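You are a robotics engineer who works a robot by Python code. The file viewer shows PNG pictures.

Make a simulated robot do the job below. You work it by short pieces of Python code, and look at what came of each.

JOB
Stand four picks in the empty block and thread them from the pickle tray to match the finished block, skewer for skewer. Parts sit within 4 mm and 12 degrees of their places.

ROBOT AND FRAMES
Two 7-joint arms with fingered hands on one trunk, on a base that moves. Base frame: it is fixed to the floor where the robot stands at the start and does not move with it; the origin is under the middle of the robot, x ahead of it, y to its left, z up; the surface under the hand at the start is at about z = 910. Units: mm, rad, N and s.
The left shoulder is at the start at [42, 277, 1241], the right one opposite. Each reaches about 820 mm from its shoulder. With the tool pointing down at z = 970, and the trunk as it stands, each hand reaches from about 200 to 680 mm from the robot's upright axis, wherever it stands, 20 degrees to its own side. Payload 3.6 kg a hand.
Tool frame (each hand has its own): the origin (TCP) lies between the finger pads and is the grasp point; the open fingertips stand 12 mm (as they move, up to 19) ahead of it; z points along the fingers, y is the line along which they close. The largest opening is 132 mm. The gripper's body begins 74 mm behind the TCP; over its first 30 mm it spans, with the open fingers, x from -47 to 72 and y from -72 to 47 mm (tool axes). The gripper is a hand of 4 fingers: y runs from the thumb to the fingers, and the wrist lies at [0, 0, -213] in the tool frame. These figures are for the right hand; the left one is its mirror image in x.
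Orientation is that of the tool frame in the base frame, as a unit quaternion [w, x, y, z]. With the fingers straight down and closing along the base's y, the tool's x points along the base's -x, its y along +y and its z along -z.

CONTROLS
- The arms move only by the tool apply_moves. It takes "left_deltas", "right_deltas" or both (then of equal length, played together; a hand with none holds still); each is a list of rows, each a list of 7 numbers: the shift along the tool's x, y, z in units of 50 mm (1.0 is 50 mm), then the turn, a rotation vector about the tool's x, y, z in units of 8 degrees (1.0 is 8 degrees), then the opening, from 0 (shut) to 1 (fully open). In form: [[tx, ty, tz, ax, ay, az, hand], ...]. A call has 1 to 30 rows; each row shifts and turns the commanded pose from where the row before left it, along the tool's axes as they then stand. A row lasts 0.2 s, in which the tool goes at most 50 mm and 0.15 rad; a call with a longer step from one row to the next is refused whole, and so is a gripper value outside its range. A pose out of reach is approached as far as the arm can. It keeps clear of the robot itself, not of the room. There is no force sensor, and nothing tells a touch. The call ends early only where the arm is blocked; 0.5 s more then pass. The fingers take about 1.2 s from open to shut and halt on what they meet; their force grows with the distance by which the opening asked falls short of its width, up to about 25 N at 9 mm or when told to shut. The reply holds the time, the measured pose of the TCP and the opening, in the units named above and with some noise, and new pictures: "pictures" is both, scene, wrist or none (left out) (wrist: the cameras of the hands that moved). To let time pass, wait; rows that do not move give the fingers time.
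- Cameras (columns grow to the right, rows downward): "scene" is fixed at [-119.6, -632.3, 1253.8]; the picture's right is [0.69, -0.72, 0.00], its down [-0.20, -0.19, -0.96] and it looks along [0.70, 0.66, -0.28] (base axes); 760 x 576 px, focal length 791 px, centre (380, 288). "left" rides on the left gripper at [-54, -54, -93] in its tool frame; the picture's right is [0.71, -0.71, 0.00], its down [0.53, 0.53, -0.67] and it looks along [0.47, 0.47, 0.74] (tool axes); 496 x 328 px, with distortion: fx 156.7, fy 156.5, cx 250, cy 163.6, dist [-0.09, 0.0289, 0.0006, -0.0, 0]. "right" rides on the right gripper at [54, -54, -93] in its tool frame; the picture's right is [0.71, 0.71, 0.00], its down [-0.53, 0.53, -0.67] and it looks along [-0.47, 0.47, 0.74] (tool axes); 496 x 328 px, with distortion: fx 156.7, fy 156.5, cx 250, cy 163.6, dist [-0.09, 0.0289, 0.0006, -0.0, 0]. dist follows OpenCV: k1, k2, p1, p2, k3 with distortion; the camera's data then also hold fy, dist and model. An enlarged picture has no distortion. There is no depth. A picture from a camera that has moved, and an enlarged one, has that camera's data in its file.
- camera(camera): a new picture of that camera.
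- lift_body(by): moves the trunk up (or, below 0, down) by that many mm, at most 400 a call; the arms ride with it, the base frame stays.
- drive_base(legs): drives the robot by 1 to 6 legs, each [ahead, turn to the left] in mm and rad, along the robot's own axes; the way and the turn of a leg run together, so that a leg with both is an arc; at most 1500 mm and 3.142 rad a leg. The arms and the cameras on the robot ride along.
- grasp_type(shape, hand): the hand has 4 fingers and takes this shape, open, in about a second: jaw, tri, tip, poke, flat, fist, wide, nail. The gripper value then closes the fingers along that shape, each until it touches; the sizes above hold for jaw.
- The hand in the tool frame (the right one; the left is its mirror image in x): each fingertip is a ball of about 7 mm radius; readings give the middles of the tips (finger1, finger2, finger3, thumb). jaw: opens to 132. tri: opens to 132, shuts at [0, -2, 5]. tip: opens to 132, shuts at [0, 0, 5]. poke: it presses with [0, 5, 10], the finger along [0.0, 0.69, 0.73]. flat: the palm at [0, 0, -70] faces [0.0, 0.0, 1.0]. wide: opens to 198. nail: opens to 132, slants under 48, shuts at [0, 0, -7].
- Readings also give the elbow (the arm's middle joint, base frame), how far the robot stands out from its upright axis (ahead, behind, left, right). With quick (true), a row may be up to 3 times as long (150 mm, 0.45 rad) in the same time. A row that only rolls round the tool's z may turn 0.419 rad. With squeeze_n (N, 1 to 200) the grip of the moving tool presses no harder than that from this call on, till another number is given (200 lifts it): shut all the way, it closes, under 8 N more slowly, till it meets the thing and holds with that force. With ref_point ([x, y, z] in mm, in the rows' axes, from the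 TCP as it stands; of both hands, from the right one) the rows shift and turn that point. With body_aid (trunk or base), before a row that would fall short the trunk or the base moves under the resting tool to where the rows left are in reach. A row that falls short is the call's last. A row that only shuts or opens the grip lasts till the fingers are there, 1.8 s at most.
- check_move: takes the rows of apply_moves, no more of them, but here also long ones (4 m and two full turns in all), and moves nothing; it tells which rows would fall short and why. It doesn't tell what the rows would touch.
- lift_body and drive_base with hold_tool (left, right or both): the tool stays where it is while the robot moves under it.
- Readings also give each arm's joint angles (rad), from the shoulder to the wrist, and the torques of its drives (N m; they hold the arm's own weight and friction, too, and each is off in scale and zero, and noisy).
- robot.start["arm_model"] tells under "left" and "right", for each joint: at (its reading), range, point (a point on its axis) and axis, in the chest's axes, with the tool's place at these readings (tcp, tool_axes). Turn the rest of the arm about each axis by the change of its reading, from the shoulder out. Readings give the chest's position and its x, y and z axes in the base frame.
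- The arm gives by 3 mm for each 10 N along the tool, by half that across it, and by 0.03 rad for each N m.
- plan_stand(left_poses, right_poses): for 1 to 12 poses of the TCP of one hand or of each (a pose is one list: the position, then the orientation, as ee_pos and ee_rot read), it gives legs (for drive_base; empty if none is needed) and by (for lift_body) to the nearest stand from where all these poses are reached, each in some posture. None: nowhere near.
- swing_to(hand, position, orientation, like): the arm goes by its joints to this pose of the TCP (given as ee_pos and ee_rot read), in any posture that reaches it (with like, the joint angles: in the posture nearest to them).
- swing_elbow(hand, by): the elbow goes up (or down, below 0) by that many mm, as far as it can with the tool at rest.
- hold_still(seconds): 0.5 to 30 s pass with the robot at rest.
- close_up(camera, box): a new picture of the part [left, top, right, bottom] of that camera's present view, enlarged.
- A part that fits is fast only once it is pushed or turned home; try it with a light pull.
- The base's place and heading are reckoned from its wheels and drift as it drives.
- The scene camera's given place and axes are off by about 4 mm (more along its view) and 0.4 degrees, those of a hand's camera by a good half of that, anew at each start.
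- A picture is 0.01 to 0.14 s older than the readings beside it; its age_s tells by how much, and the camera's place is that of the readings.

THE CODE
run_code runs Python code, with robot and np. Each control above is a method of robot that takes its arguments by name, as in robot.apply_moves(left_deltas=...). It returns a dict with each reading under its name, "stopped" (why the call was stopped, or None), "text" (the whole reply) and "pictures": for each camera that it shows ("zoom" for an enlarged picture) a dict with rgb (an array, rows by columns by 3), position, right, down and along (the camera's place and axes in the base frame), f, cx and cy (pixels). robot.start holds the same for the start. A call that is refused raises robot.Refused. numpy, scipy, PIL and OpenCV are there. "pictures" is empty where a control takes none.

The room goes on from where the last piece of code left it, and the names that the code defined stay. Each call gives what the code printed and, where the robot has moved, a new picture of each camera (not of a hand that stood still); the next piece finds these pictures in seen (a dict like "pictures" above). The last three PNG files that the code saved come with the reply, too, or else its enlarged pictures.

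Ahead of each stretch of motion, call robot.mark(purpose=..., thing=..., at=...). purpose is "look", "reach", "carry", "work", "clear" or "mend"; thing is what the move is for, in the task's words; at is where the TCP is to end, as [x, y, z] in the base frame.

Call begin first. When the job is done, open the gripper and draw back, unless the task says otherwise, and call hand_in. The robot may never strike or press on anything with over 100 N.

Request:
begin()

```text
The code runs in /workdir/runs/start0.
t: 0.0
left_ee_pos: [429.9, 239.5, 1170.8]
left_ee_rot: [-0.001, -0.001, 1.0, 0.0]
left_opening: 132.1
left_shape: jaw
left_fingertips: [[-72.9, 0.1, 5.2], [0.0, 73.5, 4.2], [73.2, 0.5, 5.4], [-0.6, -73.0, 5.4]]
left_joint angles: [1.442, 1.054, -0.876, 1.819, -1.365, 1.909, -0.454]
left_joint torques: [16.81, 3.56, 7.19, -0.07, 0.29, 0.17, 0.07]
left_elbow: [286.5, 469.1, 1285.7]
right_ee_pos: [392.7, -145.2, 1238.7]
right_ee_rot: [-0.001, 0.001, 1.0, -0.001]
right_opening: 132.1
right_shape: jaw
right_fingertips: [[72.2, 0.5, 5.5], [-0.2, 71.7, 4.7], [-71.4, -0.5, 4.8], [0.0, -73.3, 5.8]]
right_joint angles: [1.703, 0.862, -0.925, 1.765, 1.936, -1.943, -0.19]
right_joint torques: [12.4, 2.74, 5.58, -1.1, 0.0, 0.1, -0.04]
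right_elbow: [315.2, -400.6, 1338.0]
trunk travel left (down, up): [-500.0, 176.0]
robot x, y, heading: [-1.0, 2.5, 0.003]
stands out: [511.0, 250.0, 541.0, 468.0]
chest position: [3.3, -0.2, 1222.0]
chest axes: [[0.9999, 0.0001, -0.011], [-0.0001, 1.0, 0.0], [0.011, 0.0, 0.9999]]
at 0 s; pictures: scene, right, left
```

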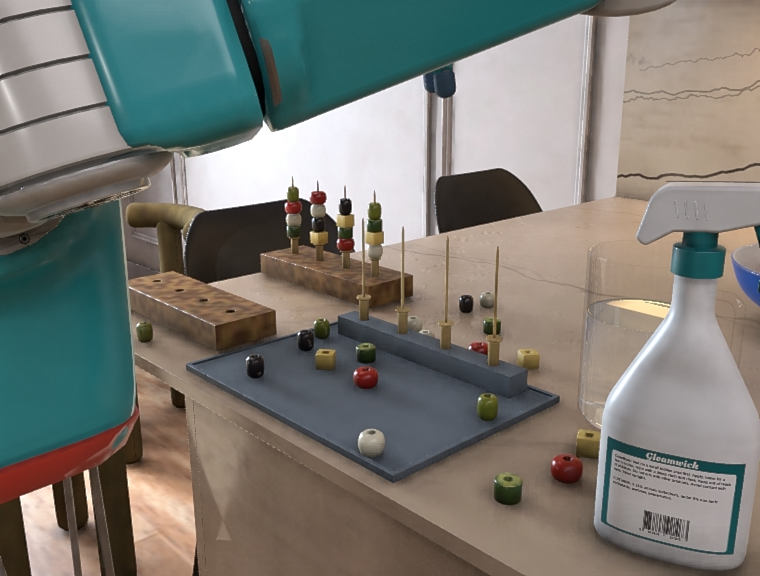

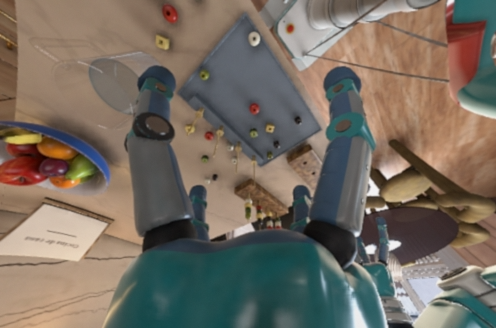

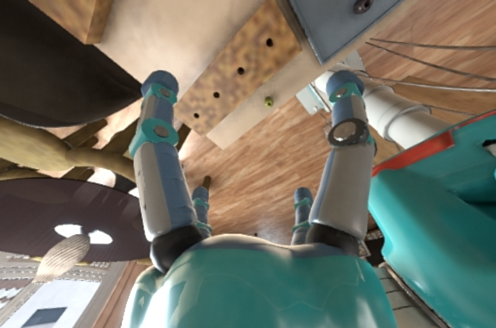

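```python
import json, os
from PIL import Image
s=robot.start
print(s.keys())
for k,v in s['pictures'].items():
    print(k,{kk:(vv if kk!='rgb' else vv.shape) for kk,vv in v.items()})
print(s['arm_model'])
print(os.listdir('.'))
r=robot.close_up(camera='scene',box=[250,160,430,300])
r=robot.close_up(camera='scene',box=[120,240,300,376])
r=robot.close_up(camera='scene',box=[330,205,560,400])
print(r['text'])
```

```text
dict_keys(['stopped', 'text', 't', 'left_ee_pos', 'left_ee_rot', 'left_opening', 'left_shape', 'left_fingertips', 'left_joint angles', 'left_joint torques', 'left_elbow', 'right_ee_pos', 'right_ee_rot', 'right_opening', 'right_shape', 'right_fingertips', 'right_joint angles', 'right_joint torques', 'right_elbow', 'trunk travel left (down, up)', 'robot x, y, heading', 'stands out', 'chest position', 'chest axes', 'pictures', 'arm_model'])
scene {'position': array([-119.6, -632.3, 1253.8]), 'right': array([ 0.6897, -0.7241,  0.    ]), 'down': array([-0.2003, -0.1907, -0.961 ]), 'along': array([ 0.6959,  0.6628, -0.2766]), 'f': 791.3, 'cx': 380.0, 'cy': 288.0, 'age_s': 0.055, 'rgb': (576, 760, 3)}
right {'position': array([ 341.7, -198.3, 1330.6]), 'right': array([-0.7068,  0.7074,  0.001 ]), 'down': array([0.5269, 0.5255, 0.668 ]), 'along': array([ 0.4719,  0.4727, -0.7442]), 'f': 156.7, 'cx': 250.0, 'cy': 163.6, 'fy': 156.5, 'dist': array([-0.09  ,  0.0289,  0.0006, -0.    ,  0.    ]), 'model': 'radial', 'age_s': 0.018, 'rgb': (328, 496, 3)}
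left {'position': array([ 485.3,  187.8, 1264.2]), 'right': array([-7.077e-01, -7.065e-01,  5.000e-04]), 'down': array([-0.5248,  0.5262,  0.6691]), 'along': array([-0.473 ,  0.4733, -0.7432]), 'f': 156.7, 'cx': 250.0, 'cy': 163.6, 'fy': 156.5, 'dist': array([-0.09  ,  0.0289,  0.0006, -0.    ,  0.    ]), 'model': 'radial', 'age_s': 0.023, 'rgb': (328, 496, 3)}
{'left': {'at': [1.44164, 1.05488, -0.87668, 1.81811, -1.36467, 1.90991, -0.45309], 'range': [[-1.15192, 2.96706], [-0.40143, 2.56563], [-2.56563, 2.56563], [0.03491, 2.51327], [-2.86234, 2.86234], [-2.00713, 2.00713], [-3.00197, 3.00197]], 'point': [[18.8, 214.6, 1.5], [38.8, 277.4, 18.3], [106.4, 341.3, 28.9], [281.7, 469.8, 64.7], [344.1, 406.0, 101.6], [424.3, 239.9, 167.7], [424.9, 239.9, 112.7]], 'axis': [[0.0003, -0.9553, -0.2955], [0.1279, -0.2931, 0.9475], [-0.7222, -0.6823, -0.1136], [0.3366, -0.2032, -0.9195], [-0.4091, 0.8479, -0.3372], [0.8991, 0.4377, 0.0098], [-0.011, 0.0001, 0.9999]], 'slides': [False, False, False, False, False, False, False], 'tcp': [426.6, 239.9, -45.2], 'tool_axes': [[-0.9999, 0.0001, -0.011], [0.0001, 1.0, -0.0001], [0.011, -0.0001, -0.9999]]}, 'right': {'at': [1.70379, 0.86184, -0.92502, 1.7654, 1.93609, -1.94185, -0.19094], 'range': [[-1.15192, 2.96706], [-0.40143, 2.56563], [-2.56563, 2.56563], [0.03491, 2.51327], [-2.86234, 2.86234], [-2.00713, 2.00713], [-3.00197, 3.00197]], 'point': [[18.8, -214.6, 1.5], [38.8, -275.9, 23.3], [117.2, -320.4, 48.1], [310.4, -399.9, 118.4], [352.2, -324.4, 162.1], [386.1, -145.3, 233.5], [386.7, -145.3, 178.5]], 'axis': [[-0.0003, -0.9553, 0.2955], [0.1335, -0.2929, -0.9468], [0.8386, -0.4757, 0.2654], [-0.4244, -0.2652, 0.8658], [0.1729, 0.9148, 0.365], [0.9818, -0.1898, 0.0106], [0.0109, 0.0005, -0.9999]], 'slides': [False, False, False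, False, False, False, False], 'tcp': [388.4, -145.2, 20.7], 'tool_axes': [[-0.9999, 0.0, -0.0109], [0.0, 1.0, 0.0005], [0.0109, 0.0005, -0.9999]]}}
['now.json', '.link', '.new', '.mark', '.shown', 'printed.txt', 'pics']
2.95 times; it has an f, cx and cy of its own
at 0 s; pictures: 002_zoom.png, 003_zoom.png, 004_zoom.png
```

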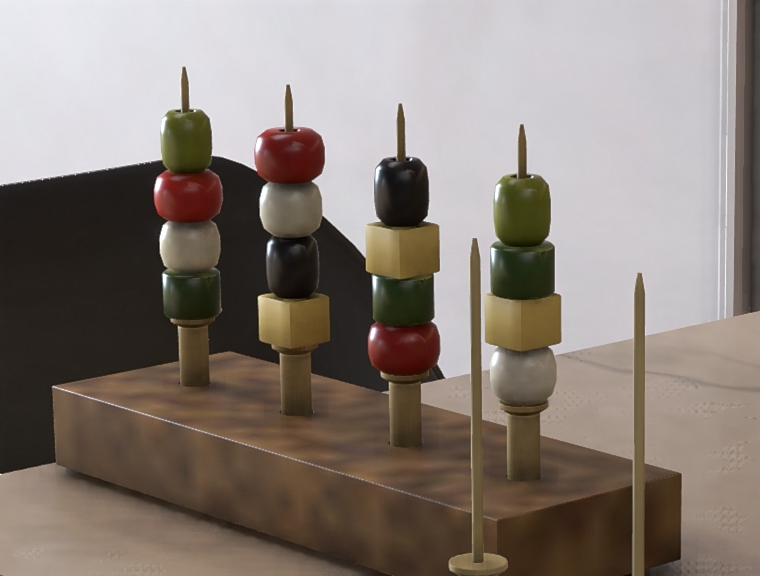

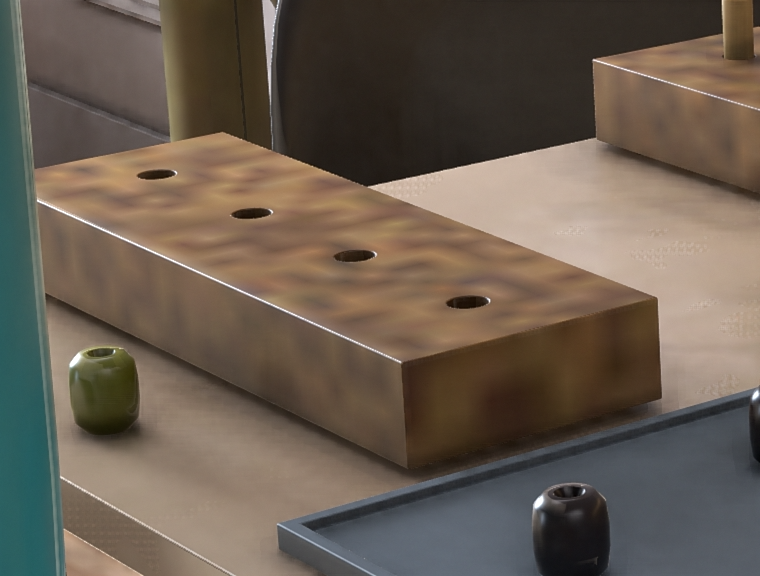

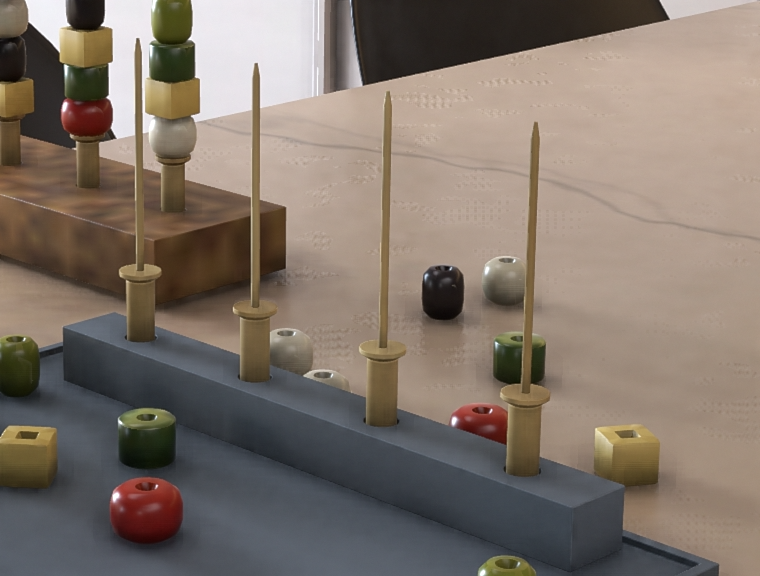

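```python
import cv2
Z={}
def zoom(cam,box,name=None):
    r=robot.close_up(camera=cam,box=box)
    p=r['pictures']['zoom']
    if name: Z[name]=p
    return p
p=zoom('right',[130,0,340,230],'r1')
print({k:(v if k!='rgb' else v.shape) for k,v in p.items()})
p=zoom('left',[160,0,400,160],'l1')
print({k:(v if k!='rgb' else v.shape) for k,v in p.items()})
p=zoom('scene',[440,370,640,520],'s4')
print(os.listdir('pics'))
```

```text
{'position': array([ 341.7, -198.3, 1330.6]), 'right': array([-0.7068,  0.7074,  0.001 ]), 'down': array([0.5269, 0.5255, 0.668 ]), 'along': array([ 0.4719,  0.4727, -0.7442]), 'f': 205.9, 'cx': 268.8, 'cy': 231.8, 'age_s': 0.018, 'rgb': (324, 496, 3)}
{'position': array([ 485.3,  187.8, 1264.2]), 'right': array([-7.077e-01, -7.065e-01,  5.000e-04]), 'down': array([-0.5248,  0.5262,  0.6691]), 'along': array([-0.473 ,  0.4733, -0.7432]), 'f': 293.9, 'cx': 187.5, 'cy': 331.0, 'age_s': 0.023, 'rgb': (324, 496, 3)}
['001_scene.png', '001_right.png', '007_zoom.json', '004_zoom.png', '000_scene.png', '003_zoom.json', '005_zoom.png', '000_left.json', '001_right.json', '000_left.png', '002_zoom.json', '000_scene.json', '007_zoom.png', '000_right.png', '001_left.png', '001_left.json', '006_zoom.json', '006_zoom.png', '004_zoom.json', '003_zoom.png', '002_zoom.png', '005_zoom.json', '001_scene.json', '000_right.json']
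at 0 s; pictures: 005_zoom.png, 006_zoom.png, 007_zoom.png
```

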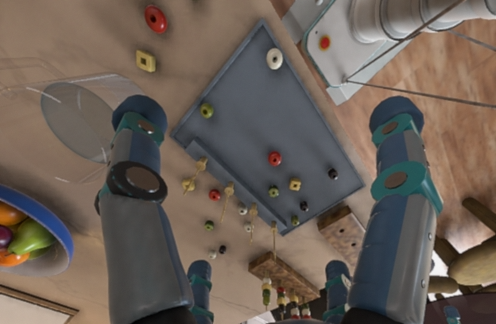

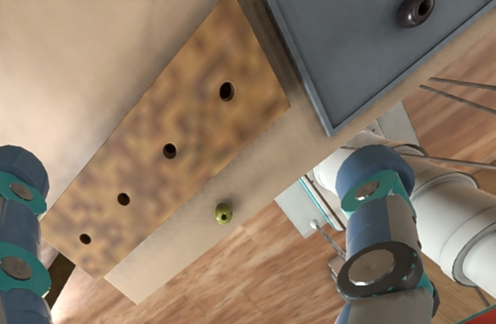

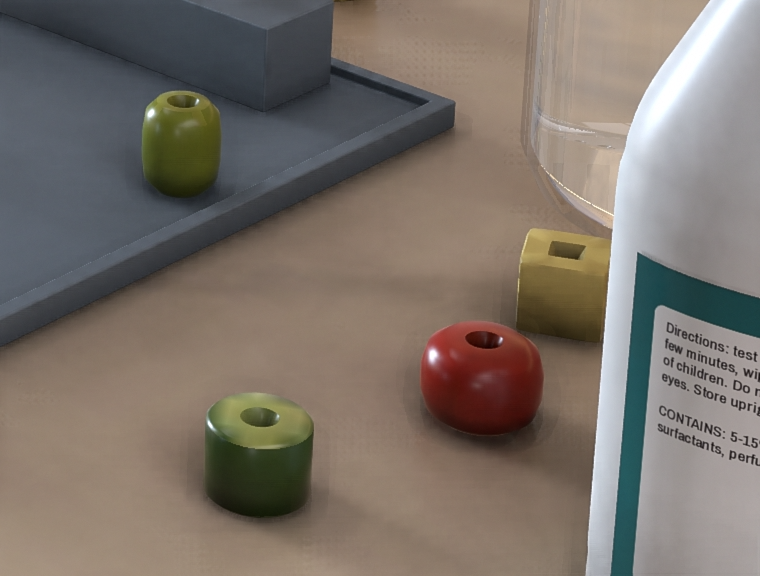

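```python
np.set_printoptions(precision=1,suppress=True,linewidth=150)
from scipy.spatial.transform import Rotation as Rot
def ray(p,u,v):
    if 'dist' in p and p.get('dist') is not None:
        K=np.array([[p['f'],0,p['cx']],[0,p.get('fy',p['f']),p['cy']],[0,0,1.]])
        xy=cv2.undistortPointsIter(np.array([[[u,v]]],float),K,np.array(p['dist'],float),None,None,(3,100,1e-9))[0,0]
    else:
        xy=((u-p['cx'])/p['f'],(v-p['cy'])/p['f'])
    d=np.array(p['along'])+xy[0]*np.array(p['right'])+xy[1]*np.array(p['down'])
    return np.array(p['position'],float),d/np.linalg.norm(d)
def onz(p,u,v,z):
    o,d=ray(p,u,v); return o+d*(z-o[2])/d[2]
def proj(p,X):
    X=np.atleast_2d(np.array(X,float))-p['position']
    c=np.stack([X@p['right'],X@p['down'],X@p['along']],1)
    x=c[:,0]/c[:,2]; y=c[:,1]/c[:,2]
    if 'dist' in p:
        k1,k2,p1,p2,k3=p['dist']; r2=x*x+y*y; g=1+k1*r2+k2*r2**2+k3*r2**3
        x,y=x*g+2*p1*x*y+p2*(r2+2*x*x),y*g+p1*(r2+2*y*y)+2*p2*x*y
    return np.stack([p['f']*x+p['cx'],p.get('fy',p['f'])*y+p['cy']],1).squeeze()
def tri(obs):
    A=np.zeros((3,3));b=np.zeros(3)
    R=[ray(*o) for o in obs]
    for o,d in R:
        M=np.eye(3)-np.outer(d,d);A+=M;b+=M@o
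    X=np.linalg.solve(A,b)
    return X,[float(np.linalg.norm(np.cross(X-o,d))) for o,d in R]
def loadpic(n):
    p=json.load(open(f'pics/{n}.json')); 
    p={k:(np.array(v) if isinstance(v,list) else v) for k,v in p.items()}
    p['rgb']=np.array(Image.open(f'pics/{n}.png').convert('RGB')); return p
print(open('pics/002_zoom.json').read())
S0=s['pictures']['scene'];R0=s['pictures']['right'];L0=s['pictures']['left']
z2,z3,z4=loadpic('002_zoom'),loadpic('003_zoom'),loadpic('004_zoom')
l1=Z['l1'];r1=Z['r1']
for a,b in [((157,174),(85,239)),((252,213),(124,199.5)),((355,256),(169.5,151)),((468,302),(227,91.5)),((101,352),(224,215))]:
    print(tri([(z3,*a),(l1,*b)]))
print('corner',tri([(z3,402,362),(l1,290,104)]), tri([(z3,278,524),(l1,331,136)]))
for n,a,b in [('onion',(371,432),(275,58)),('tom',(366,371),(275,158)),('blk',(255,357),(334,174)),('olv',(487,397),(206,110)),('chee',(325,352),(295,185)),('gher',(366,346),(273,191)),('tom2',(567,458),(155,17)),('ch2',(589,435),(145,61))]:
    print(n,tri([(S0,*a),(r1,*b)]))
```

```text
{"position": [-119.6, -632.3, 1253.8], "right": [0.6897, -0.7241, 0.0], "down": [-0.2003, -0.1907, -0.961], "along": [0.6959, 0.6628, -0.2766], "f": 3255.5, "cx": 544.6, "cy": 526.6, "age_s": 0.055}
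(array([464.4, 375. , 942.8]), [0.018489424511284287, 0.018489424511185425])
(array([459.2, 307.9, 943.3]), [0.1651982283568586, 0.16519822835678985])
(array([455.1, 242. , 943.1]), [0.1013976807728851, 0.10139768077296983])
(array([450.3, 175.3, 943.5]), [0.07426045634541624, 0.07426045634532362])
(array([367.5, 247.2, 930.7]), [0.7882905213562319, 0.7882905213562267])
corner (array([404.3, 142.6, 943.2]), [0.9874398515708961, 0.9874398515707661]) (array([346.7, 122.9, 915. ]), [0.1899651561149744, 0.18996515611502413])
onion (array([ 342.8, -182.2,  933.9]), [1.0484762801085437, 1.048476280108538])
tom (array([447.1, -73.4, 931.5]), [1.2197727656437523, 1.219772765643537])
blk (array([382.9,  35.9, 936. ]), [1.8515231716204548, 1.8515231716205474])
olv (array([ 470.6, -216.1,  937.5]), [1.0408292023344465, 1.0408292023343606])
chee (array([457.2,   1.3, 930.9]), [2.316251113471441, 2.3162511134716635])
gher (array([500.1, -22.8, 933.1]), [2.4437967665598888, 2.4437967665600304])
tom2 (array([ 429.2, -328.7,  928.6]), [0.38736313710403286, 0.3873631371041271])
ch2 (array([ 484.6, -319. ,  926.8]), [0.07568406922402926, 0.07568406922399826])
at 0 s; pictures: none, as the robot has not moved
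```

```python
p=zoom('scene',[400,275,550,389],'s5')
p=zoom('scene',[230,300,390,421],'s6')
p=zoom('scene',[420,230,580,400],'s7')
print(sorted(os.listdir('pics')))
```

```text
['000_left.json', '000_left.png', '000_right.json', '000_right.png', '000_scene.json', '000_scene.png', '001_left.json', '001_left.png', '001_right.json', '001_right.png', '001_scene.json', '001_scene.png', '002_zoom.json', '002_zoom.png', '003_zoom.json', '003_zoom.png', '004_zoom.json', '004_zoom.png', '005_zoom.json', '005_zoom.png', '006_zoom.json', '006_zoom.png', '007_zoom.json', '007_zoom.png', '008_zoom.json', '008_zoom.png', '009_zoom.json', '009_zoom.png', '010_zoom.json', '010_zoom.png']
at 0 s; pictures: 008_zoom.png, 009_zoom.png, 010_zoom.png
```

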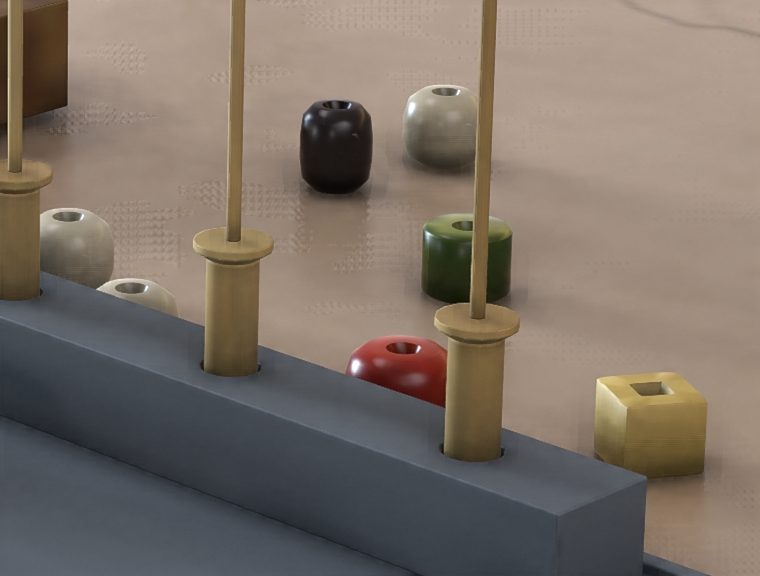

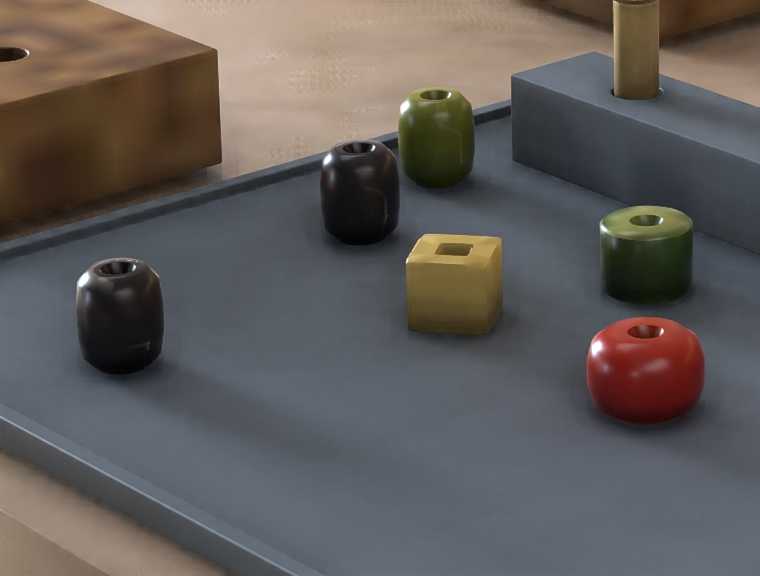

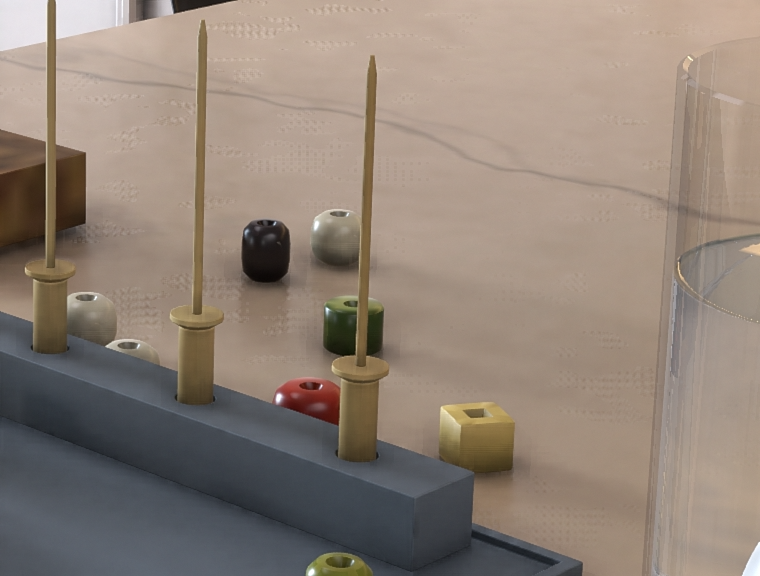

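```python
def show(img,name,scale=1,box=None):
    im=Image.fromarray(img) if isinstance(img,np.ndarray) else img
    if box: im=im.crop(box)
    if scale!=1: im=im.resize((int(im.width*scale),int(im.height*scale)),Image.BICUBIC)
    im.save(name)
p=zoom('scene',[450,300,540,368],'s8')
p=zoom('scene',[440,228,530,296],'s9')
p=zoom('scene',[290,205,400,288],'s10')
```

```text
at 0 s; pictures: 011_zoom.png, 012_zoom.png, 013_zoom.png
```

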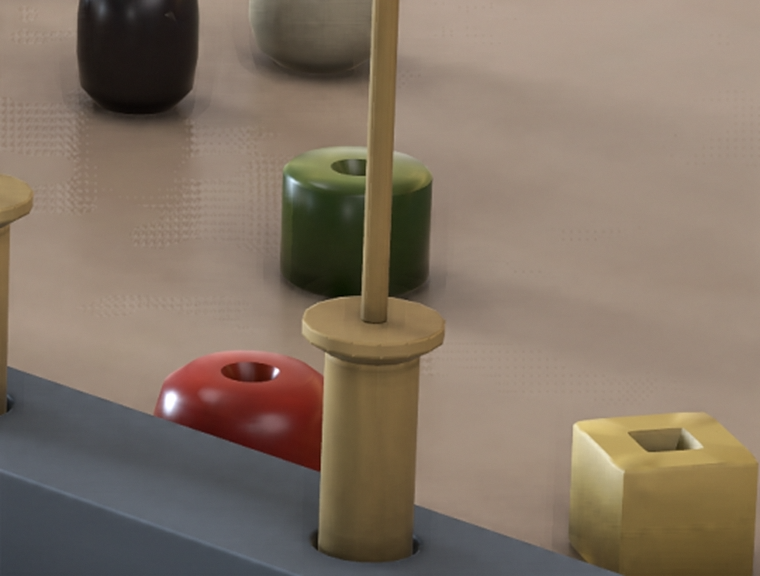

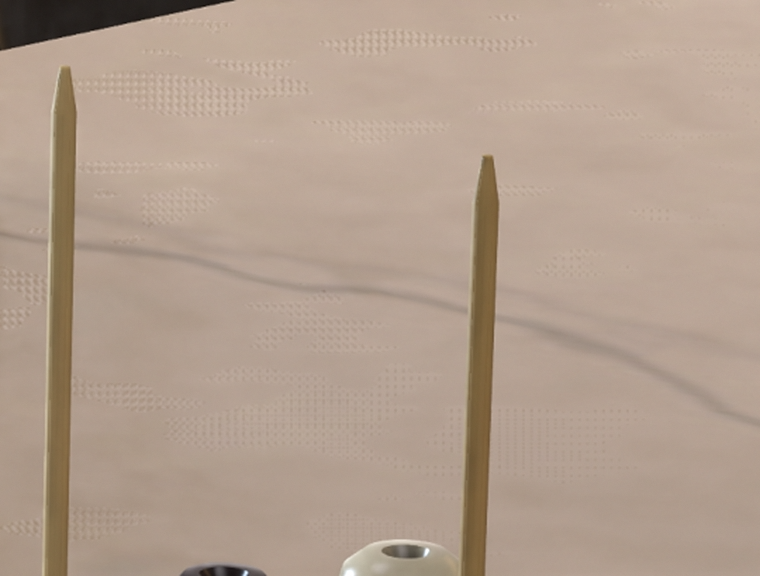

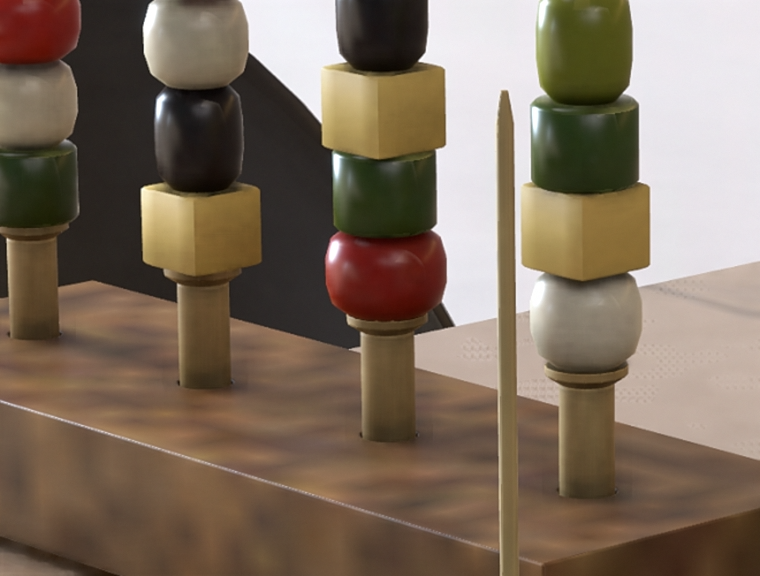

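```python
s5,s6,s7,s8,s9,s10,s4=[Z[k] for k in ['s5','s6','s7','s8','s9','s10','s4']]
def depth(p,X): return (np.array(X)-p['position'])@p['along']
def mm(p,X,px): return px*depth(p,X)/p['f']
def zat(p,u,v,xy):
    o,d=ray(p,u,v); t=((np.array(xy[:2])-o[:2])@d[:2])/(d[:2]@d[:2]); return o+t*d
# rack
print('rack corner bottom',onz(s4,264,109,913), zat(s4,267,27,onz(s4,264,109,913)))
print('block corner bottom',onz(z3,408,468,910), zat(z3,402,362,onz(z3,408,468,910)))
for z in (935,938,941):
  print(z)
  for b,c,t in [((141,338),(140,272),(138,38)),((256,377),(255,309),(256,63)),((382,421),(383,348),(388,91)),((523,471),(525,395),(535,122))]:
    X=onz(z4,*b,z); print(X,zat(z4,*c,X),zat(z4,*t,X))
X=onz(s8,366,545,938); print(X,'handle',mm(s8,X,96),'hole',mm(s8,X,112),'collar',mm(s8,X,142),'shaft',mm(s8,X,26))
# finished block
for b,c,t in [((195,383),(193,320),(184,66)),((297,412),(294,345),(288,84)),((406,443),(404,374),(400,103)),((524,476),(523,405),(522,124))]:
    X=onz(z2,*b,942); print('fin',X,zat(z2,*c,X),zat(z2,*t,X))
X=onz(z3,468,302,942); print('blockhole',mm(z3,X,45))
print('pieces')
for n,p,u,v,z,w in [('blkA',s6,118,267,937,87),('blkB',s6,359,148,937,80),('olvA',s6,435,95,937,76),('chA',s6,455,249,933,80),('ghA',s6,646,220,932,93),('tomA',s6,646,332,933,118),
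   ('olvB',s4,182,101,937,80),('ghC',s4,259,416,929,109),('tomC',s4,484,340,930,122),('chC',s4,567,250,930,90),('olvC',z3,101,352,934,70),('onA',S0,371,432,935,27),
   ('onB',s5,67,216,932,85),('onC',s5,131,288,932,90),('onD',s5,446,92,932,82),('blkC',s5,338,105,934,72),('ghB',s5,466,226,929,92),('tomB',s5,404,348,930,112),('chB',s5,652,388,930,85)]:
    X=onz(p,u,v,z); print(n,X,round(mm(p,X,w),1))
print('bottle',onz(S0,596,530,910),onz(S0,738,572,910),onz(S0,660,552,910), zat(S0,700,183,onz(S0,665,535,910)))
print('glass',onz(S0,582,405,910), zat(S0,590,250,onz(S0,582,405,910)), onz(R0,115,85,910),onz(R0,92,68,910),onz(R0,138,100,910))
print('table edge',onz(S0,133,352,910),onz(S0,510,576,910), onz(l1,138,304,910))
print('tray',onz(S0,188,366,916),onz(S0,393,474,916),onz(S0,559,397,916))
```

```text
rack corner bottom [ 529.4 -201.9  913. ] [ 529.3 -201.7  937.3]
block corner bottom [404.5 144.9 910. ] [404.7 144.8 942.6]
935
[563.1  46.1 935. ] [563.   46.3 964.9] [ 562.8   46.5 1066.9]
[559.5 -24.2 935. ] [559.1 -23.7 964.4] [ 558.8  -23.4 1066.8]
[554.8 -94.7 935. ] [554.7 -94.4 965.1] [ 554.4  -94.1 1066.7]
[ 549.5 -165.8  935. ] [ 549.3 -165.4  964.7] [ 549. -165. 1067.]
938
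[556.7  39.7 938. ] [556.5  39.9 967.6] [ 556.4   40.1 1068.7]
[553.1 -29.9 938. ] [552.7 -29.4 967.1] [ 552.4  -29.1 1068.5]
[548.5 -99.7 938. ] [548.3 -99.5 967.8] [ 548.   -99.1 1068.5]
[ 543.2 -170.2  938. ] [ 543.  -169.8  967.4] [ 542.7 -169.4 1068.8]
941
[550.3  33.3 941. ] [550.1  33.5 970.3] [ 549.9   33.7 1070.4]
[546.7 -35.6 941. ] [546.3 -35.2 969.8] [ 546.1  -34.9 1070.3]
[ 542.1 -104.8  941. ] [ 542.  -104.6  970.5] [ 541.7 -104.2 1070.3]
[ 536.9 -174.6  941. ] [ 536.7 -174.2  970.2] [ 536.4 -173.8 1070.6]
[ 543.2 -170.1  938. ] handle 12.282917385633725 hole 14.330070283239348 collar 18.168481966249885 shaft 3.3266234586091343
fin [720.  364.8 942. ] [720.  364.8 968.3] [ 719.6  365.1 1071.6]
fin [715.9 298.3 942. ] [715.4 298.7 969.1] [ 715.3  298.8 1071.6]
fin [711.7 232.3 942. ] [711.4 232.6 968.9] [ 711.2  232.7 1071.7]
fin [708.1 166.5 942. ] [707.9 166.7 968.8] [ 707.8  166.8 1071.5]
blockhole 13.775192252819005
pieces
blkA [382.6  38.6 937. ] 20.4
blkB [477.8  61.8 937. ] 20.5
olvA [520.3  79.6 937. ] 20.3
chA [452.4  -2.  933. ] 19.3
ghA [500.3 -19.2 932. ] 22.9
tomA [446.2 -72.6 933. ] 26.8
olvB [ 473.3 -214.   937. ] 20.7
ghC [ 365.7 -313.   929. ] 23.2
tomC [ 426.4 -331.   930. ] 27.2
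chC [ 478.8 -322.2  930. ] 21.3
olvC [362.4 239.5 934. ] 21.0
onA [ 340.5 -183.   935. ] 24.1
onB [618.4  11.2 932. ] 21.9
onC [586.9 -37.2 932. ] 22.0
onD [777.6   7.7 932. ] 23.3
blkC [740.7  17.9 934. ] 20.1
ghB [690.  -62.7 929. ] 23.7
tomB [ 603.  -107.7  930. ] 26.3
chB [ 620.7 -164.8  930. ] 19.4
bottle [ 376.3 -387.1  910. ] [ 398.2 -484.7  910. ] [ 383.  -434.9  910. ] [ 405.1 -425.2 1175.7]
glass [ 572.1 -263.   910. ] [ 570.3 -259.8 1074.9] [ 661.5 -374.4  910. ] [ 658.2 -425.8  910. ] [ 659.2 -314.9  910. ]
table edge [331.  215.2 910. ] [ 284.5 -371.9  910. ] [350.8 427.2 910. ]
tray [343.3 113.4 916. ] [ 324.2 -224.9  916. ] [ 561.3 -241.8  916. ]
at 0 s; pictures: none, as the robot has not moved
```

```python
RD=np.array([[-1,0,0],[0,1,0],[0,0,-1.]])
def Rz(deg): return Rot.from_euler('z',deg,degrees=True).as_matrix()
def q_of(R):
    q=Rot.from_matrix(R).as_quat(); return [float(q[3]),float(q[0]),float(q[1]),float(q[2])]
def R_of(q): return Rot.from_quat([q[1],q[2],q[3],q[0]]).as_matrix()
def pose(x,y,z,yaw=0): return [x,y,z]+q_of(Rz(yaw)@RD)
T={'h1':(464,375,1110),'h4':(450,175,1110),'p4':(543,-170,1060),'p1':(557,40,1060),'ghB':(690,-63,925),'chB':(621,-165,925),'ghC':(366,-313,925),'tomC':(426,-331,925),'chC':(479,-322,925),'onA':(340,-183,925),'onB':(618,11,925)}
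for hand in ('left','right'):
    r=robot.plan_stand(**{hand+'_poses':[pose(*v) for v in T.values()]})
    print(hand,r['text'])
    for k,v in T.items():
        r=robot.plan_stand(**{hand+'_poses':[pose(*v)]})
        print('  ',k,r['text'].replace('\n',' | ')[:200])
p=zoom('right',[250,0,496,130],'r2')
p=zoom('left',[270,30,496,230],'l2')
```

```text
left legs: [[0.0, 0.785], [-106.1, 0.0], [0.0, -1.833]]
by: -100.0
   h1 legs: [] | by: 0.0
   h4 legs: [] | by: 0.0
   p4 legs: [[0.0, -1.571], [225.0, 0.0], [0.0, 1.309]] | by: 0.0
   p1 legs: [[0.0, -1.571], [75.0, 0.0], [0.0, 1.309]] | by: 0.0
   ghB legs: [[0.0, -1.571], [-75.0, 0.0], [0.0, 0.524]] | by: -100.0
   chB legs: [[0.0, 0.785], [-106.1, 0.0], [0.0, -1.833]] | by: 0.0
   ghC legs: [[0.0, -1.571], [300.0, 0.0], [0.0, 1.571]] | by: 0.0
   tomC legs: [[0.0, -1.571], [375.0, 0.0], [0.0, 1.571]] | by: 0.0
   chC legs: [[0.0, -1.571], [300.0, 0.0], [0.0, 1.309]] | by: 0.0
   onA legs: [[0.0, -1.571], [150.0, 0.0], [0.0, 1.571]] | by: 0.0
   onB legs: [[0.0, -0.524]] | by: -100.0
right legs: [[0.0, 1.03], [437.3, 0.0], [0.0, -1.03]]
by: -100.0
   h1 legs: [[0.0, 1.374], [382.4, 0.0], [0.0, -1.374]] | by: 0.0
   h4 legs: [[0.0, -1.571], [-225.0, 0.0], [0.0, 1.571]] | by: 0.0
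   p4 legs: [[0.0, 0.262]] | by: 0.0
   p1 legs: [[0.0, -1.571], [-150.0, 0.0], [0.0, 1.833]] | by: 0.0
   ghB legs: [[0.0, 1.047]] | by: 0.0
   chB legs: [[0.0, -1.571], [-150.0, 0.0], [0.0, 2.094]] | by: 0.0
   ghC legs: [] | by: 0.0
   tomC legs: [] | by: 0.0
   chC legs: [] | by: 0.0
   onA legs: [] | by: 0.0
   onB legs: [[0.0, -1.571], [-150.0, 0.0], [0.0, 2.094]] | by: 0.0
at 0 s; pictures: scene, 038_zoom.png, 039_zoom.png
```

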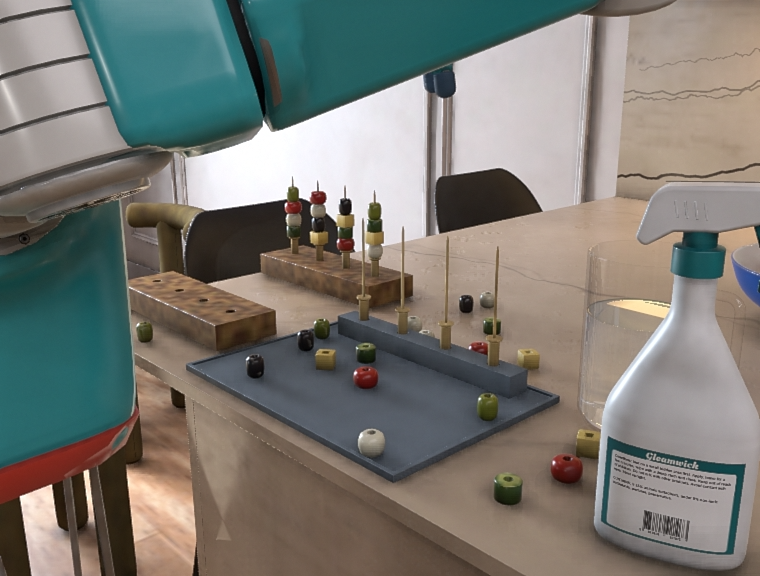

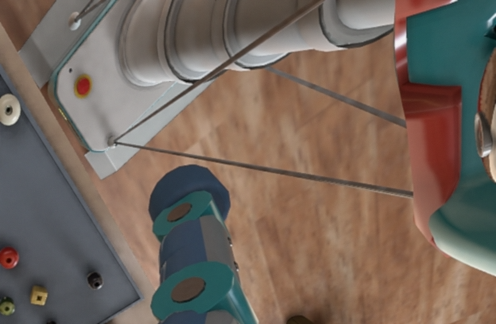

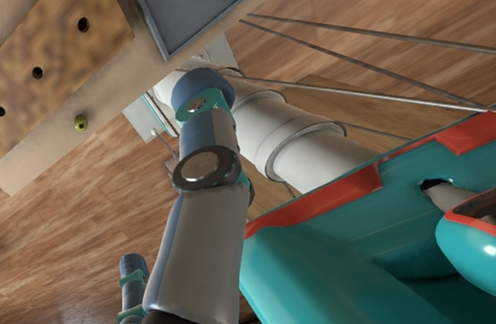

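```python
r2,l2=Z['r2'],Z['l2']
print('rod',tri([(r2,116,144),(l2,153,133)]))
print('corner',tri([(r2,101,179),(l2,122,111)]))
print('corner2',tri([(r2,84,153),(l2,122,111)]))
p=zoom('right',[255,0,345,75],'r3')
p=zoom('left',[285,55,400,130],'l3')
p=zoom('scene',[0,330,330,576],'s11')
```

```text
rod (array([178.7,  96.6, 628.2]), [102.9423714774591, 102.94237147745918])
corner (array([225.5, 145.3, 507.3]), [84.88487492848965, 84.88487492848961])
corner2 (array([216.4, 114.6, 470.5]), [113.24529958180503, 113.24529958180499])
at 0 s; pictures: 041_zoom.png, 042_zoom.png, 043_zoom.png
```

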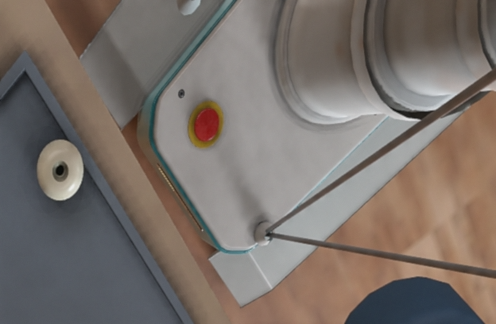

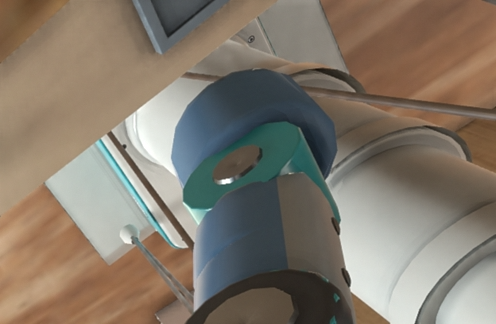

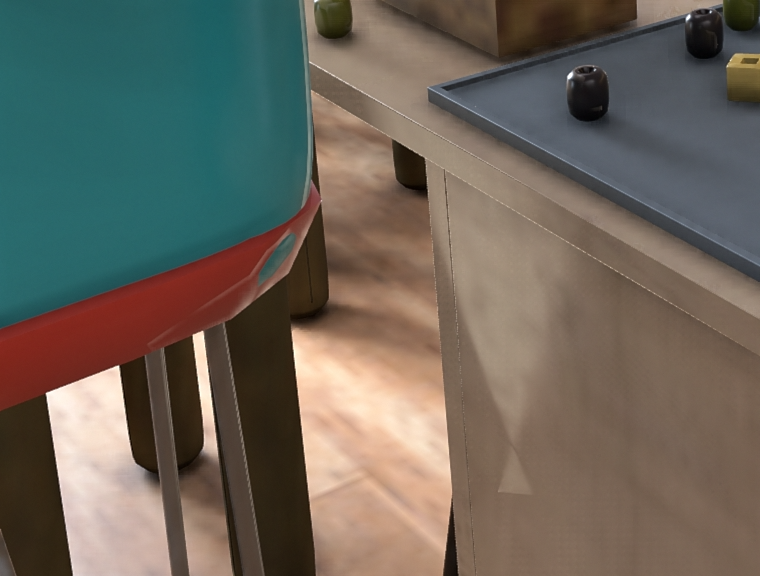

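```python
r3,l3=Z['r3'],Z['l3']
print(tri([(r3,240,306),(l3,45,181)]))
print(tri([(r3,240,306),(l3,110,263)]))
print(tri([(r3,263,234),(l3,128,235)]))
for z in (0,50,100,150,200,300):
    print(z,[onz(r3,*a,z)[:2] for a in [(79,58),(240,306),(210,258),(140,130),(215,250),(470,110),(187,5)]],[onz(l3,*a,z)[:2] for a in [(45,181),(110,263),(128,235),(320,0),(348,70)]])
s11=Z['s11']
for x in (325,340,355):
    o,d=ray(s11,426,160); print(o+d*(x-o[0])/d[0]); o,d=ray(s11,458,570); print(o+d*(x-o[0])/d[0])
print('legs',onz(s11,165,465,0),onz(s11,305,312,0),onz(s11,410,185,0))
show(np.hstack([R0['rgb'],L0['rgb']]),'a.png',1.6)
```

```text
(array([226.6, 145.2, 507.4]), [85.09754581449629, 85.0975458144962])
(array([242.5, 103.2, 748.4]), [115.89988521505792, 115.8998852150579])
(array([182.4,  90.7, 631.6]), [105.11552157234092, 105.11552157234085])
0 [array([ 237.4, -222.5]), array([244.9, 244.2]), array([241.6, 138.6]), array([222.6, -90.1]), array([228.1, 134.9]), array([-171.9,  270.6]), array([  85.4, -148.9])] [array([-53.5, 220.5]), array([-297.4,  217.5]), array([-268.9,  158.9]), array([-133.6, -267.1]), array([-274.8, -266.8])]
50 [array([ 241.3, -221.6]), array([248.5, 227.6]), array([245.4, 126. ]), array([227. , -94.2]), array([232.4, 122.4]), array([-152.6,  253. ]), array([  95. , -150.7])] [array([-32.2, 219.2]), array([-266.4,  216.4]), array([-239.1,  160.1]), array([-109.1, -249.2]), array([-244.7, -248.8])]
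100 [array([ 245.2, -220.7]), array([252.1, 211. ]), array([249.1, 113.3]), array([231.5, -98.3]), array([236.7, 109.9]), array([-133.3,  235.4]), array([ 104.7, -152.6])] [array([-10.9, 217.9]), array([-235.5,  215.2]), array([-209.2,  161.2]), array([ -84.6, -231.2]), array([-214.6, -230.8])]
150 [array([ 249.1, -219.8]), array([255.8, 194.3]), array([252.9, 100.6]), array([ 236. , -102.3]), array([240.9,  97.3]), array([-114. ,  217.8]), array([ 114.3, -154.4])] [array([ 10.4, 216.6]), array([-204.5,  214. ]), array([-179.4,  162.4]), array([ -60.2, -213.2]), array([-184.6, -212.9])]
200 [array([ 253. , -218.9]), array([259.4, 177.7]), array([256.7,  88. ]), array([ 240.5, -106.4]), array([245.2,  84.8]), array([-94.7, 200.1]), array([ 123.9, -156.3])] [array([ 31.7, 215.3]), array([-173.5,  212.8]), array([-149.6,  163.5]), array([ -35.7, -195.2]), array([-154.5, -194.9])]
300 [array([ 260.9, -217.1]), array([266.7, 144.4]), array([264.2,  62.7]), array([ 249.4, -114.5]), array([253.7,  59.8]), array([-56.1, 164.9]), array([ 143.2, -160. ])] [array([ 74.4, 212.7]), array([-111.6,  210.5]), array([-89.9, 165.8]), array([  13.3, -159.2]), array([ -94.4, -158.9])]
[325.   94.6 890.9]
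[325.   93.  658.9]
[340.  119.2 878.7]
[340.  117.5 638.8]
[355.  143.7 866.5]
[355.  141.9 618.7]
legs [ 689.4 1326.6    0. ] [1003.  1549.1    0. ] [1342.2 1811.9    0. ]
at 0 s; pictures: a.png
```

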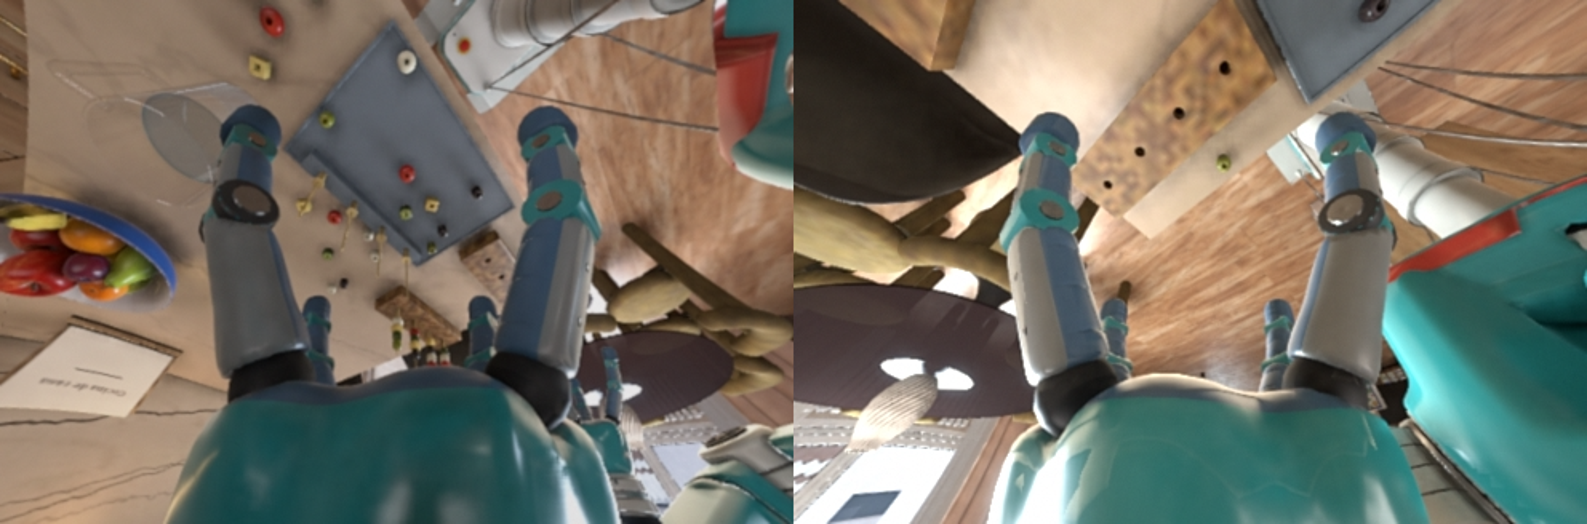

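```python
def rows_between(P0,R0_,P1,R1_,op):
    d=R0_.T@(np.array(P1)-np.array(P0))/50
    a=Rot.from_matrix(R0_.T@R1_).as_rotvec()/np.radians(8)
    return [*map(float,d),*map(float,a),op]
PL=np.array(s['left_ee_pos']);RL=R_of(s['left_ee_rot'])
def arc(a,th):
    return np.array([a*np.sin(th)/th,a*(1-np.cos(th))/th,0])
def emu(a,th,targets):
    b=arc(a,th);Rb=Rz(np.degrees(th))
    P,R=PL,RL;rows=[]
    for (x,y,z,yaw) in targets:
        P1=Rb.T@(np.array([x,y,z])-b);R1=Rb.T@Rz(yaw)@RD
        rows.append(rows_between(P,R,P1,R1,0.3));P,R=P1,R1
    return robot.check_move(left_deltas=rows)['text']
tg=[(543,-170,1110,-4),(543,-170,1010,-4),(543,-170,1080,-4),(450,175,1100,-4),(450,175,1000,-4),(450,175,1110,-4),(464,375,1110,-4),(464,375,1000,-4),(464,375,1110,-4),(690,-63,1050,-4),(690,-63,922,-4),(621,-165,922,-4),(479,-322,922,20),(426,-331,922,20),(366,-313,922,20),(340,-183,922,0),(383,39,925,0),(520,80,925,0)]
for a,th in [(-70,-0.8),(-70,-0.95),(-80,-1.1)]:
    b=arc(a,th); sh=b+Rz(np.degrees(th))@np.array([42,277,0])
    print(a,th,b,sh,[int(np.hypot(t[0]-sh[0],t[1]-sh[1])) for t in tg]); print(emu(a,th,tg))
```

```text
-70 -0.8 [-62.8  26.5   0. ] [165.2 189.4   0. ] [521, 521, 521, 285, 285, 285, 351, 351, 351, 582, 582, 577, 599, 582, 541, 411, 264, 371]
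left hand would fall short: row 7, 8, 9, 13 (row 7: joint 2 at its end (1 is at the shoulder); short by 49.0 mm and 0.0 rad; another posture of the arm reaches the last pose; with body_aid the robot looks for a place from which the rows are in reach)
left fingertips at the last pose, as now bent (base frame): [[419.0, 508.0, 922.0], [316.0, 507.0, 921.0], [317.0, 404.0, 921.0], [420.0, 405.0, 922.0]]
-70 -0.95 [-59.9  30.8   0. ] [189.8 157.8   0. ] [481, 481, 481, 260, 260, 260, 349, 349, 349, 546, 546, 538, 560, 542, 502, 372, 226, 339]
left hand would fall short: row 7, 8, 9, 10 (row 7: joint 2 at its end (1 is at the shoulder); short by 170.0 mm and 0.0 rad; another posture of the arm reaches the last pose; with body_aid the robot looks for a place from which the rows are in reach)
left fingertips at the last pose, as now bent (base frame): [[340.0, 560.0, 921.0], [238.0, 544.0, 921.0], [255.0, 442.0, 921.0], [357.0, 459.0, 922.0]]
-80 -1.1 [-64.8  39.7   0. ] [201.1 128.    0. ] [453, 453, 453, 253, 253, 253, 360, 360, 360, 524, 524, 511, 528, 511, 470, 340, 202, 322]
left hand would fall short: row 4, 5, 6, 7, 8, 9, 10, 17 (row 4: joint 2 at its end (1 is at the shoulder); short by 43.0 mm and 0.0 rad; another posture of the arm reaches the last pose; with body_aid the robot looks for a place from which the rows are in reach)
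left fingertips at the last pose, as now bent (base frame): [[263.0, 605.0, 921.0], [165.0, 574.0, 921.0], [197.0, 475.0, 921.0], [295.0, 507.0, 921.0]]
at 0 s; pictures: scene
```

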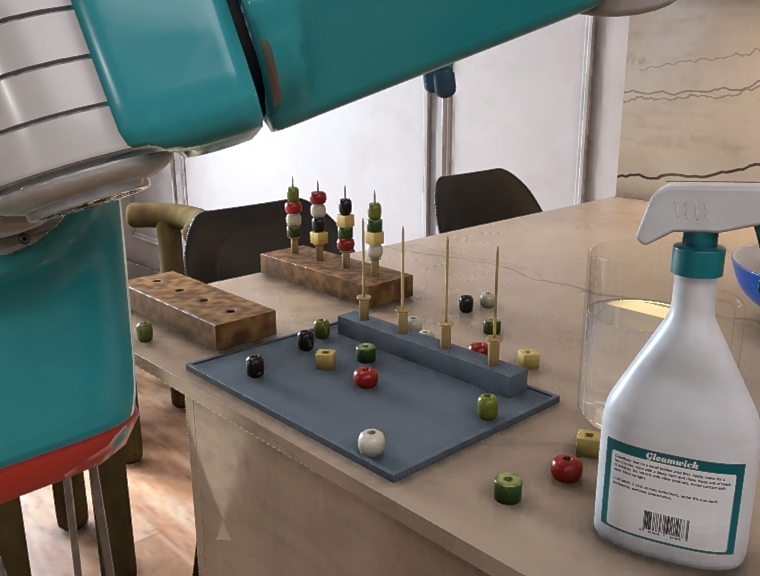

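```python
from scipy.optimize import least_squares
AM={h:{k:np.array(v) for k,v in s['arm_model'][h].items()} for h in ('left','right')}
def rodr(a,t):
    K=np.array([[0,-a[2],a[1]],[a[2],0,-a[0]],[-a[1],a[0],0]]);return np.eye(3)+np.sin(t)*K+(1-np.cos(t))*K@K
def fk(h,q,full=False):
    m=AM[h];R=np.eye(3);t=np.zeros(3);pts=[];axs=[]
    for i in range(7):
        a=m['axis'][i]/np.linalg.norm(m['axis'][i]);p=m['point'][i]
        pts.append(R@p+t);axs.append(R@a)
        Ri=rodr(a,q[i]-m['at'][i]);t=t+R@(p-Ri@p);R=R@Ri
    P=R@m['tcp']+t;Rt=R@m['tool_axes'].T
    return (P,Rt,np.array(pts),np.array(axs)) if full else (P,Rt)
def ik(h,P,R,q0,iters=80):
    m=AM[h];lo,hi=m['range'][:,0],m['range'][:,1];q=np.array(q0,float)
    for it in range(iters):
        p,r,pts,ax=fk(h,q,True)
        e=np.r_[(P-p)/300,Rot.from_matrix(R@r.T).as_rotvec()]
        J=np.vstack([np.cross(ax,p-pts).T/300,ax.T])
        Jp=J.T@np.linalg.inv(J@J.T+1e-4*np.eye(6))
        g=(np.exp(-(q-lo)/0.15)-np.exp(-(hi-q)/0.15)); g=np.clip(g,-2,2)
        dq=Jp@e+(np.eye(7)-Jp@J)@g*(0.3 if it<iters-10 else 0)
        n=np.abs(dq).max(); q=q+dq*min(1,0.3/max(n,1e-9))
    p,r,pts,ax=fk(h,q,True)
    return q,np.linalg.norm(P-p),np.minimum(q-lo,hi-q),pts
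CH=np.array(s['chest position']);CA=np.array(s['chest axes']).T
def ikw(b,th,t,dz=0,q0=None):
    Rb=Rz(np.degrees(th));P=CA.T@(Rb.T@(np.array(t[:3])-np.array([b[0],b[1],dz]))-CH);R=CA.T@Rb.T@Rz(t[3])@RD
    q,e,mg,pts=ik('left',P,R,AM['left']['at'] if q0 is None else q0,50)
    W=(Rb@(CA@pts.T+CH[:,None])).T+np.array([b[0],b[1],dz])
    return q,e,mg,W
key=[(464,375,1110,-4),(464,375,1000,-4),(450,175,1110,-4),(450,175,1000,-4),(690,-63,922,-4),(621,-165,922,-4),(479,-322,922,20),(426,-331,922,20),(366,-313,922,20),(383,39,925,0)]
np.set_printoptions(precision=2)
for b,th in [((-63,26),-0.8),((-50,-50),-0.8),((-50,-100),-0.8),((-50,-100),-0.65),((-45,-150),-0.55),((-20,-200),-0.35),((-50,-50),-0.9),((-75,-75),-1.047)]:
  for dz in (0,-60):
    out=[]
    for t in key:
        q,e,mg,W=ikw(b,th,t,dz); out.append(f"{mg.min():.2f}/j{mg.argmin()+1}"+(f"!{e:.0f}" if e>1 else ""))
    print(b,th,dz,' '.join(out))
np.set_printoptions(precision=1)
```

```text
(-63, 26) -0.8 0 -0.06/j2 0.12/j2 0.22/j4 0.18/j4 0.55/j4 0.57/j6 0.00/j4!8 0.56/j4 0.57/j6 0.16/j4
(-63, 26) -0.8 -60 -0.05/j2 -0.01/j2 0.30/j4 0.18/j4 0.49/j6 0.49/j6 0.31/j4 0.50/j6 0.51/j6 0.10/j4
(-50, -50) -0.8 0 -0.14/j2 0.09/j2 0.11/j2 0.14/j4 0.61/j6 0.59/j6 0.57/j6 0.57/j6 0.57/j6 0.00/j4
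(-50, -50) -0.8 -60 -0.15/j2 -0.05/j2 0.13/j2 0.14/j2 0.52/j6 0.51/j6 0.51/j6 0.52/j6 0.53/j6 -0.05/j4
(-50, -100) -0.8 0 -0.09/j2 0.12/j2 -0.01/j2 0.14/j2 0.64/j6 0.61/j6 0.57/j6 0.57/j6 0.57/j6 -0.03/j4
(-50, -100) -0.8 -60 -0.16/j2 0.00/j2 0.01/j2 0.02/j2 0.54/j6 0.53/j6 0.52/j6 0.52/j6 0.53/j6 -0.09/j4
(-50, -100) -0.65 0 0.06/j2 0.22/j2 0.24/j2 0.26/j4 0.58/j6 0.58/j6 0.57/j6 0.57/j6 0.57/j6 0.07/j4
(-50, -100) -0.65 -60 0.06/j2 0.12/j2 0.25/j2 0.26/j4 0.50/j6 0.50/j6 0.51/j6 0.52/j6 0.53/j6 0.02/j4
(-45, -150) -0.55 0 0.20/j2 0.34/j2 0.30/j2 0.36/j4 0.58/j6 0.57/j6 0.57/j6 0.57/j6 0.57/j6 0.10/j4
(-45, -150) -0.55 -60 0.19/j2 0.25/j2 0.30/j2 0.33/j2 0.49/j6 0.50/j6 0.52/j6 0.53/j6 0.54/j6 0.05/j4
(-20, -200) -0.35 0 0.45/j2 0.55/j2 0.51/j4 0.47/j4 0.48/j4 0.57/j6 0.57/j6 0.57/j6 0.57/j6 0.17/j4
(-20, -200) -0.35 -60 0.43/j6 0.48/j2 0.38/j6 0.47/j4 0.48/j6 0.50/j6 0.52/j6 0.53/j6 0.55/j6 0.12/j4
(-50, -50) -0.9 0 -0.18/j2 0.06/j2 -0.08/j2 0.08/j2 0.66/j6 0.62/j6 0.57/j6 0.57/j6 0.57/j6 -0.06/j4
(-50, -50) -0.9 -60 -0.31/j2 -0.06/j2 -0.04/j2 -0.05/j2 0.56/j6 0.53/j6 0.52/j6 0.52/j6 0.53/j6 -0.12/j4
(-75, -75) -1.047 0 0.01/j2 0.14/j2 -0.34/j2 -0.05/j2 0.81/j6 0.73/j6 0.61/j6 0.60/j6 0.59/j6 -0.09/j4
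(-75, -75) -1.047 -60 -0.18/j2 0.07/j2 -0.31/j2 -0.23/j2 0.70/j6 0.63/j6 0.54/j6 0.54/j6 0.54/j6 -0.15/j4
at 0 s; pictures: none, as the robot has not moved
```

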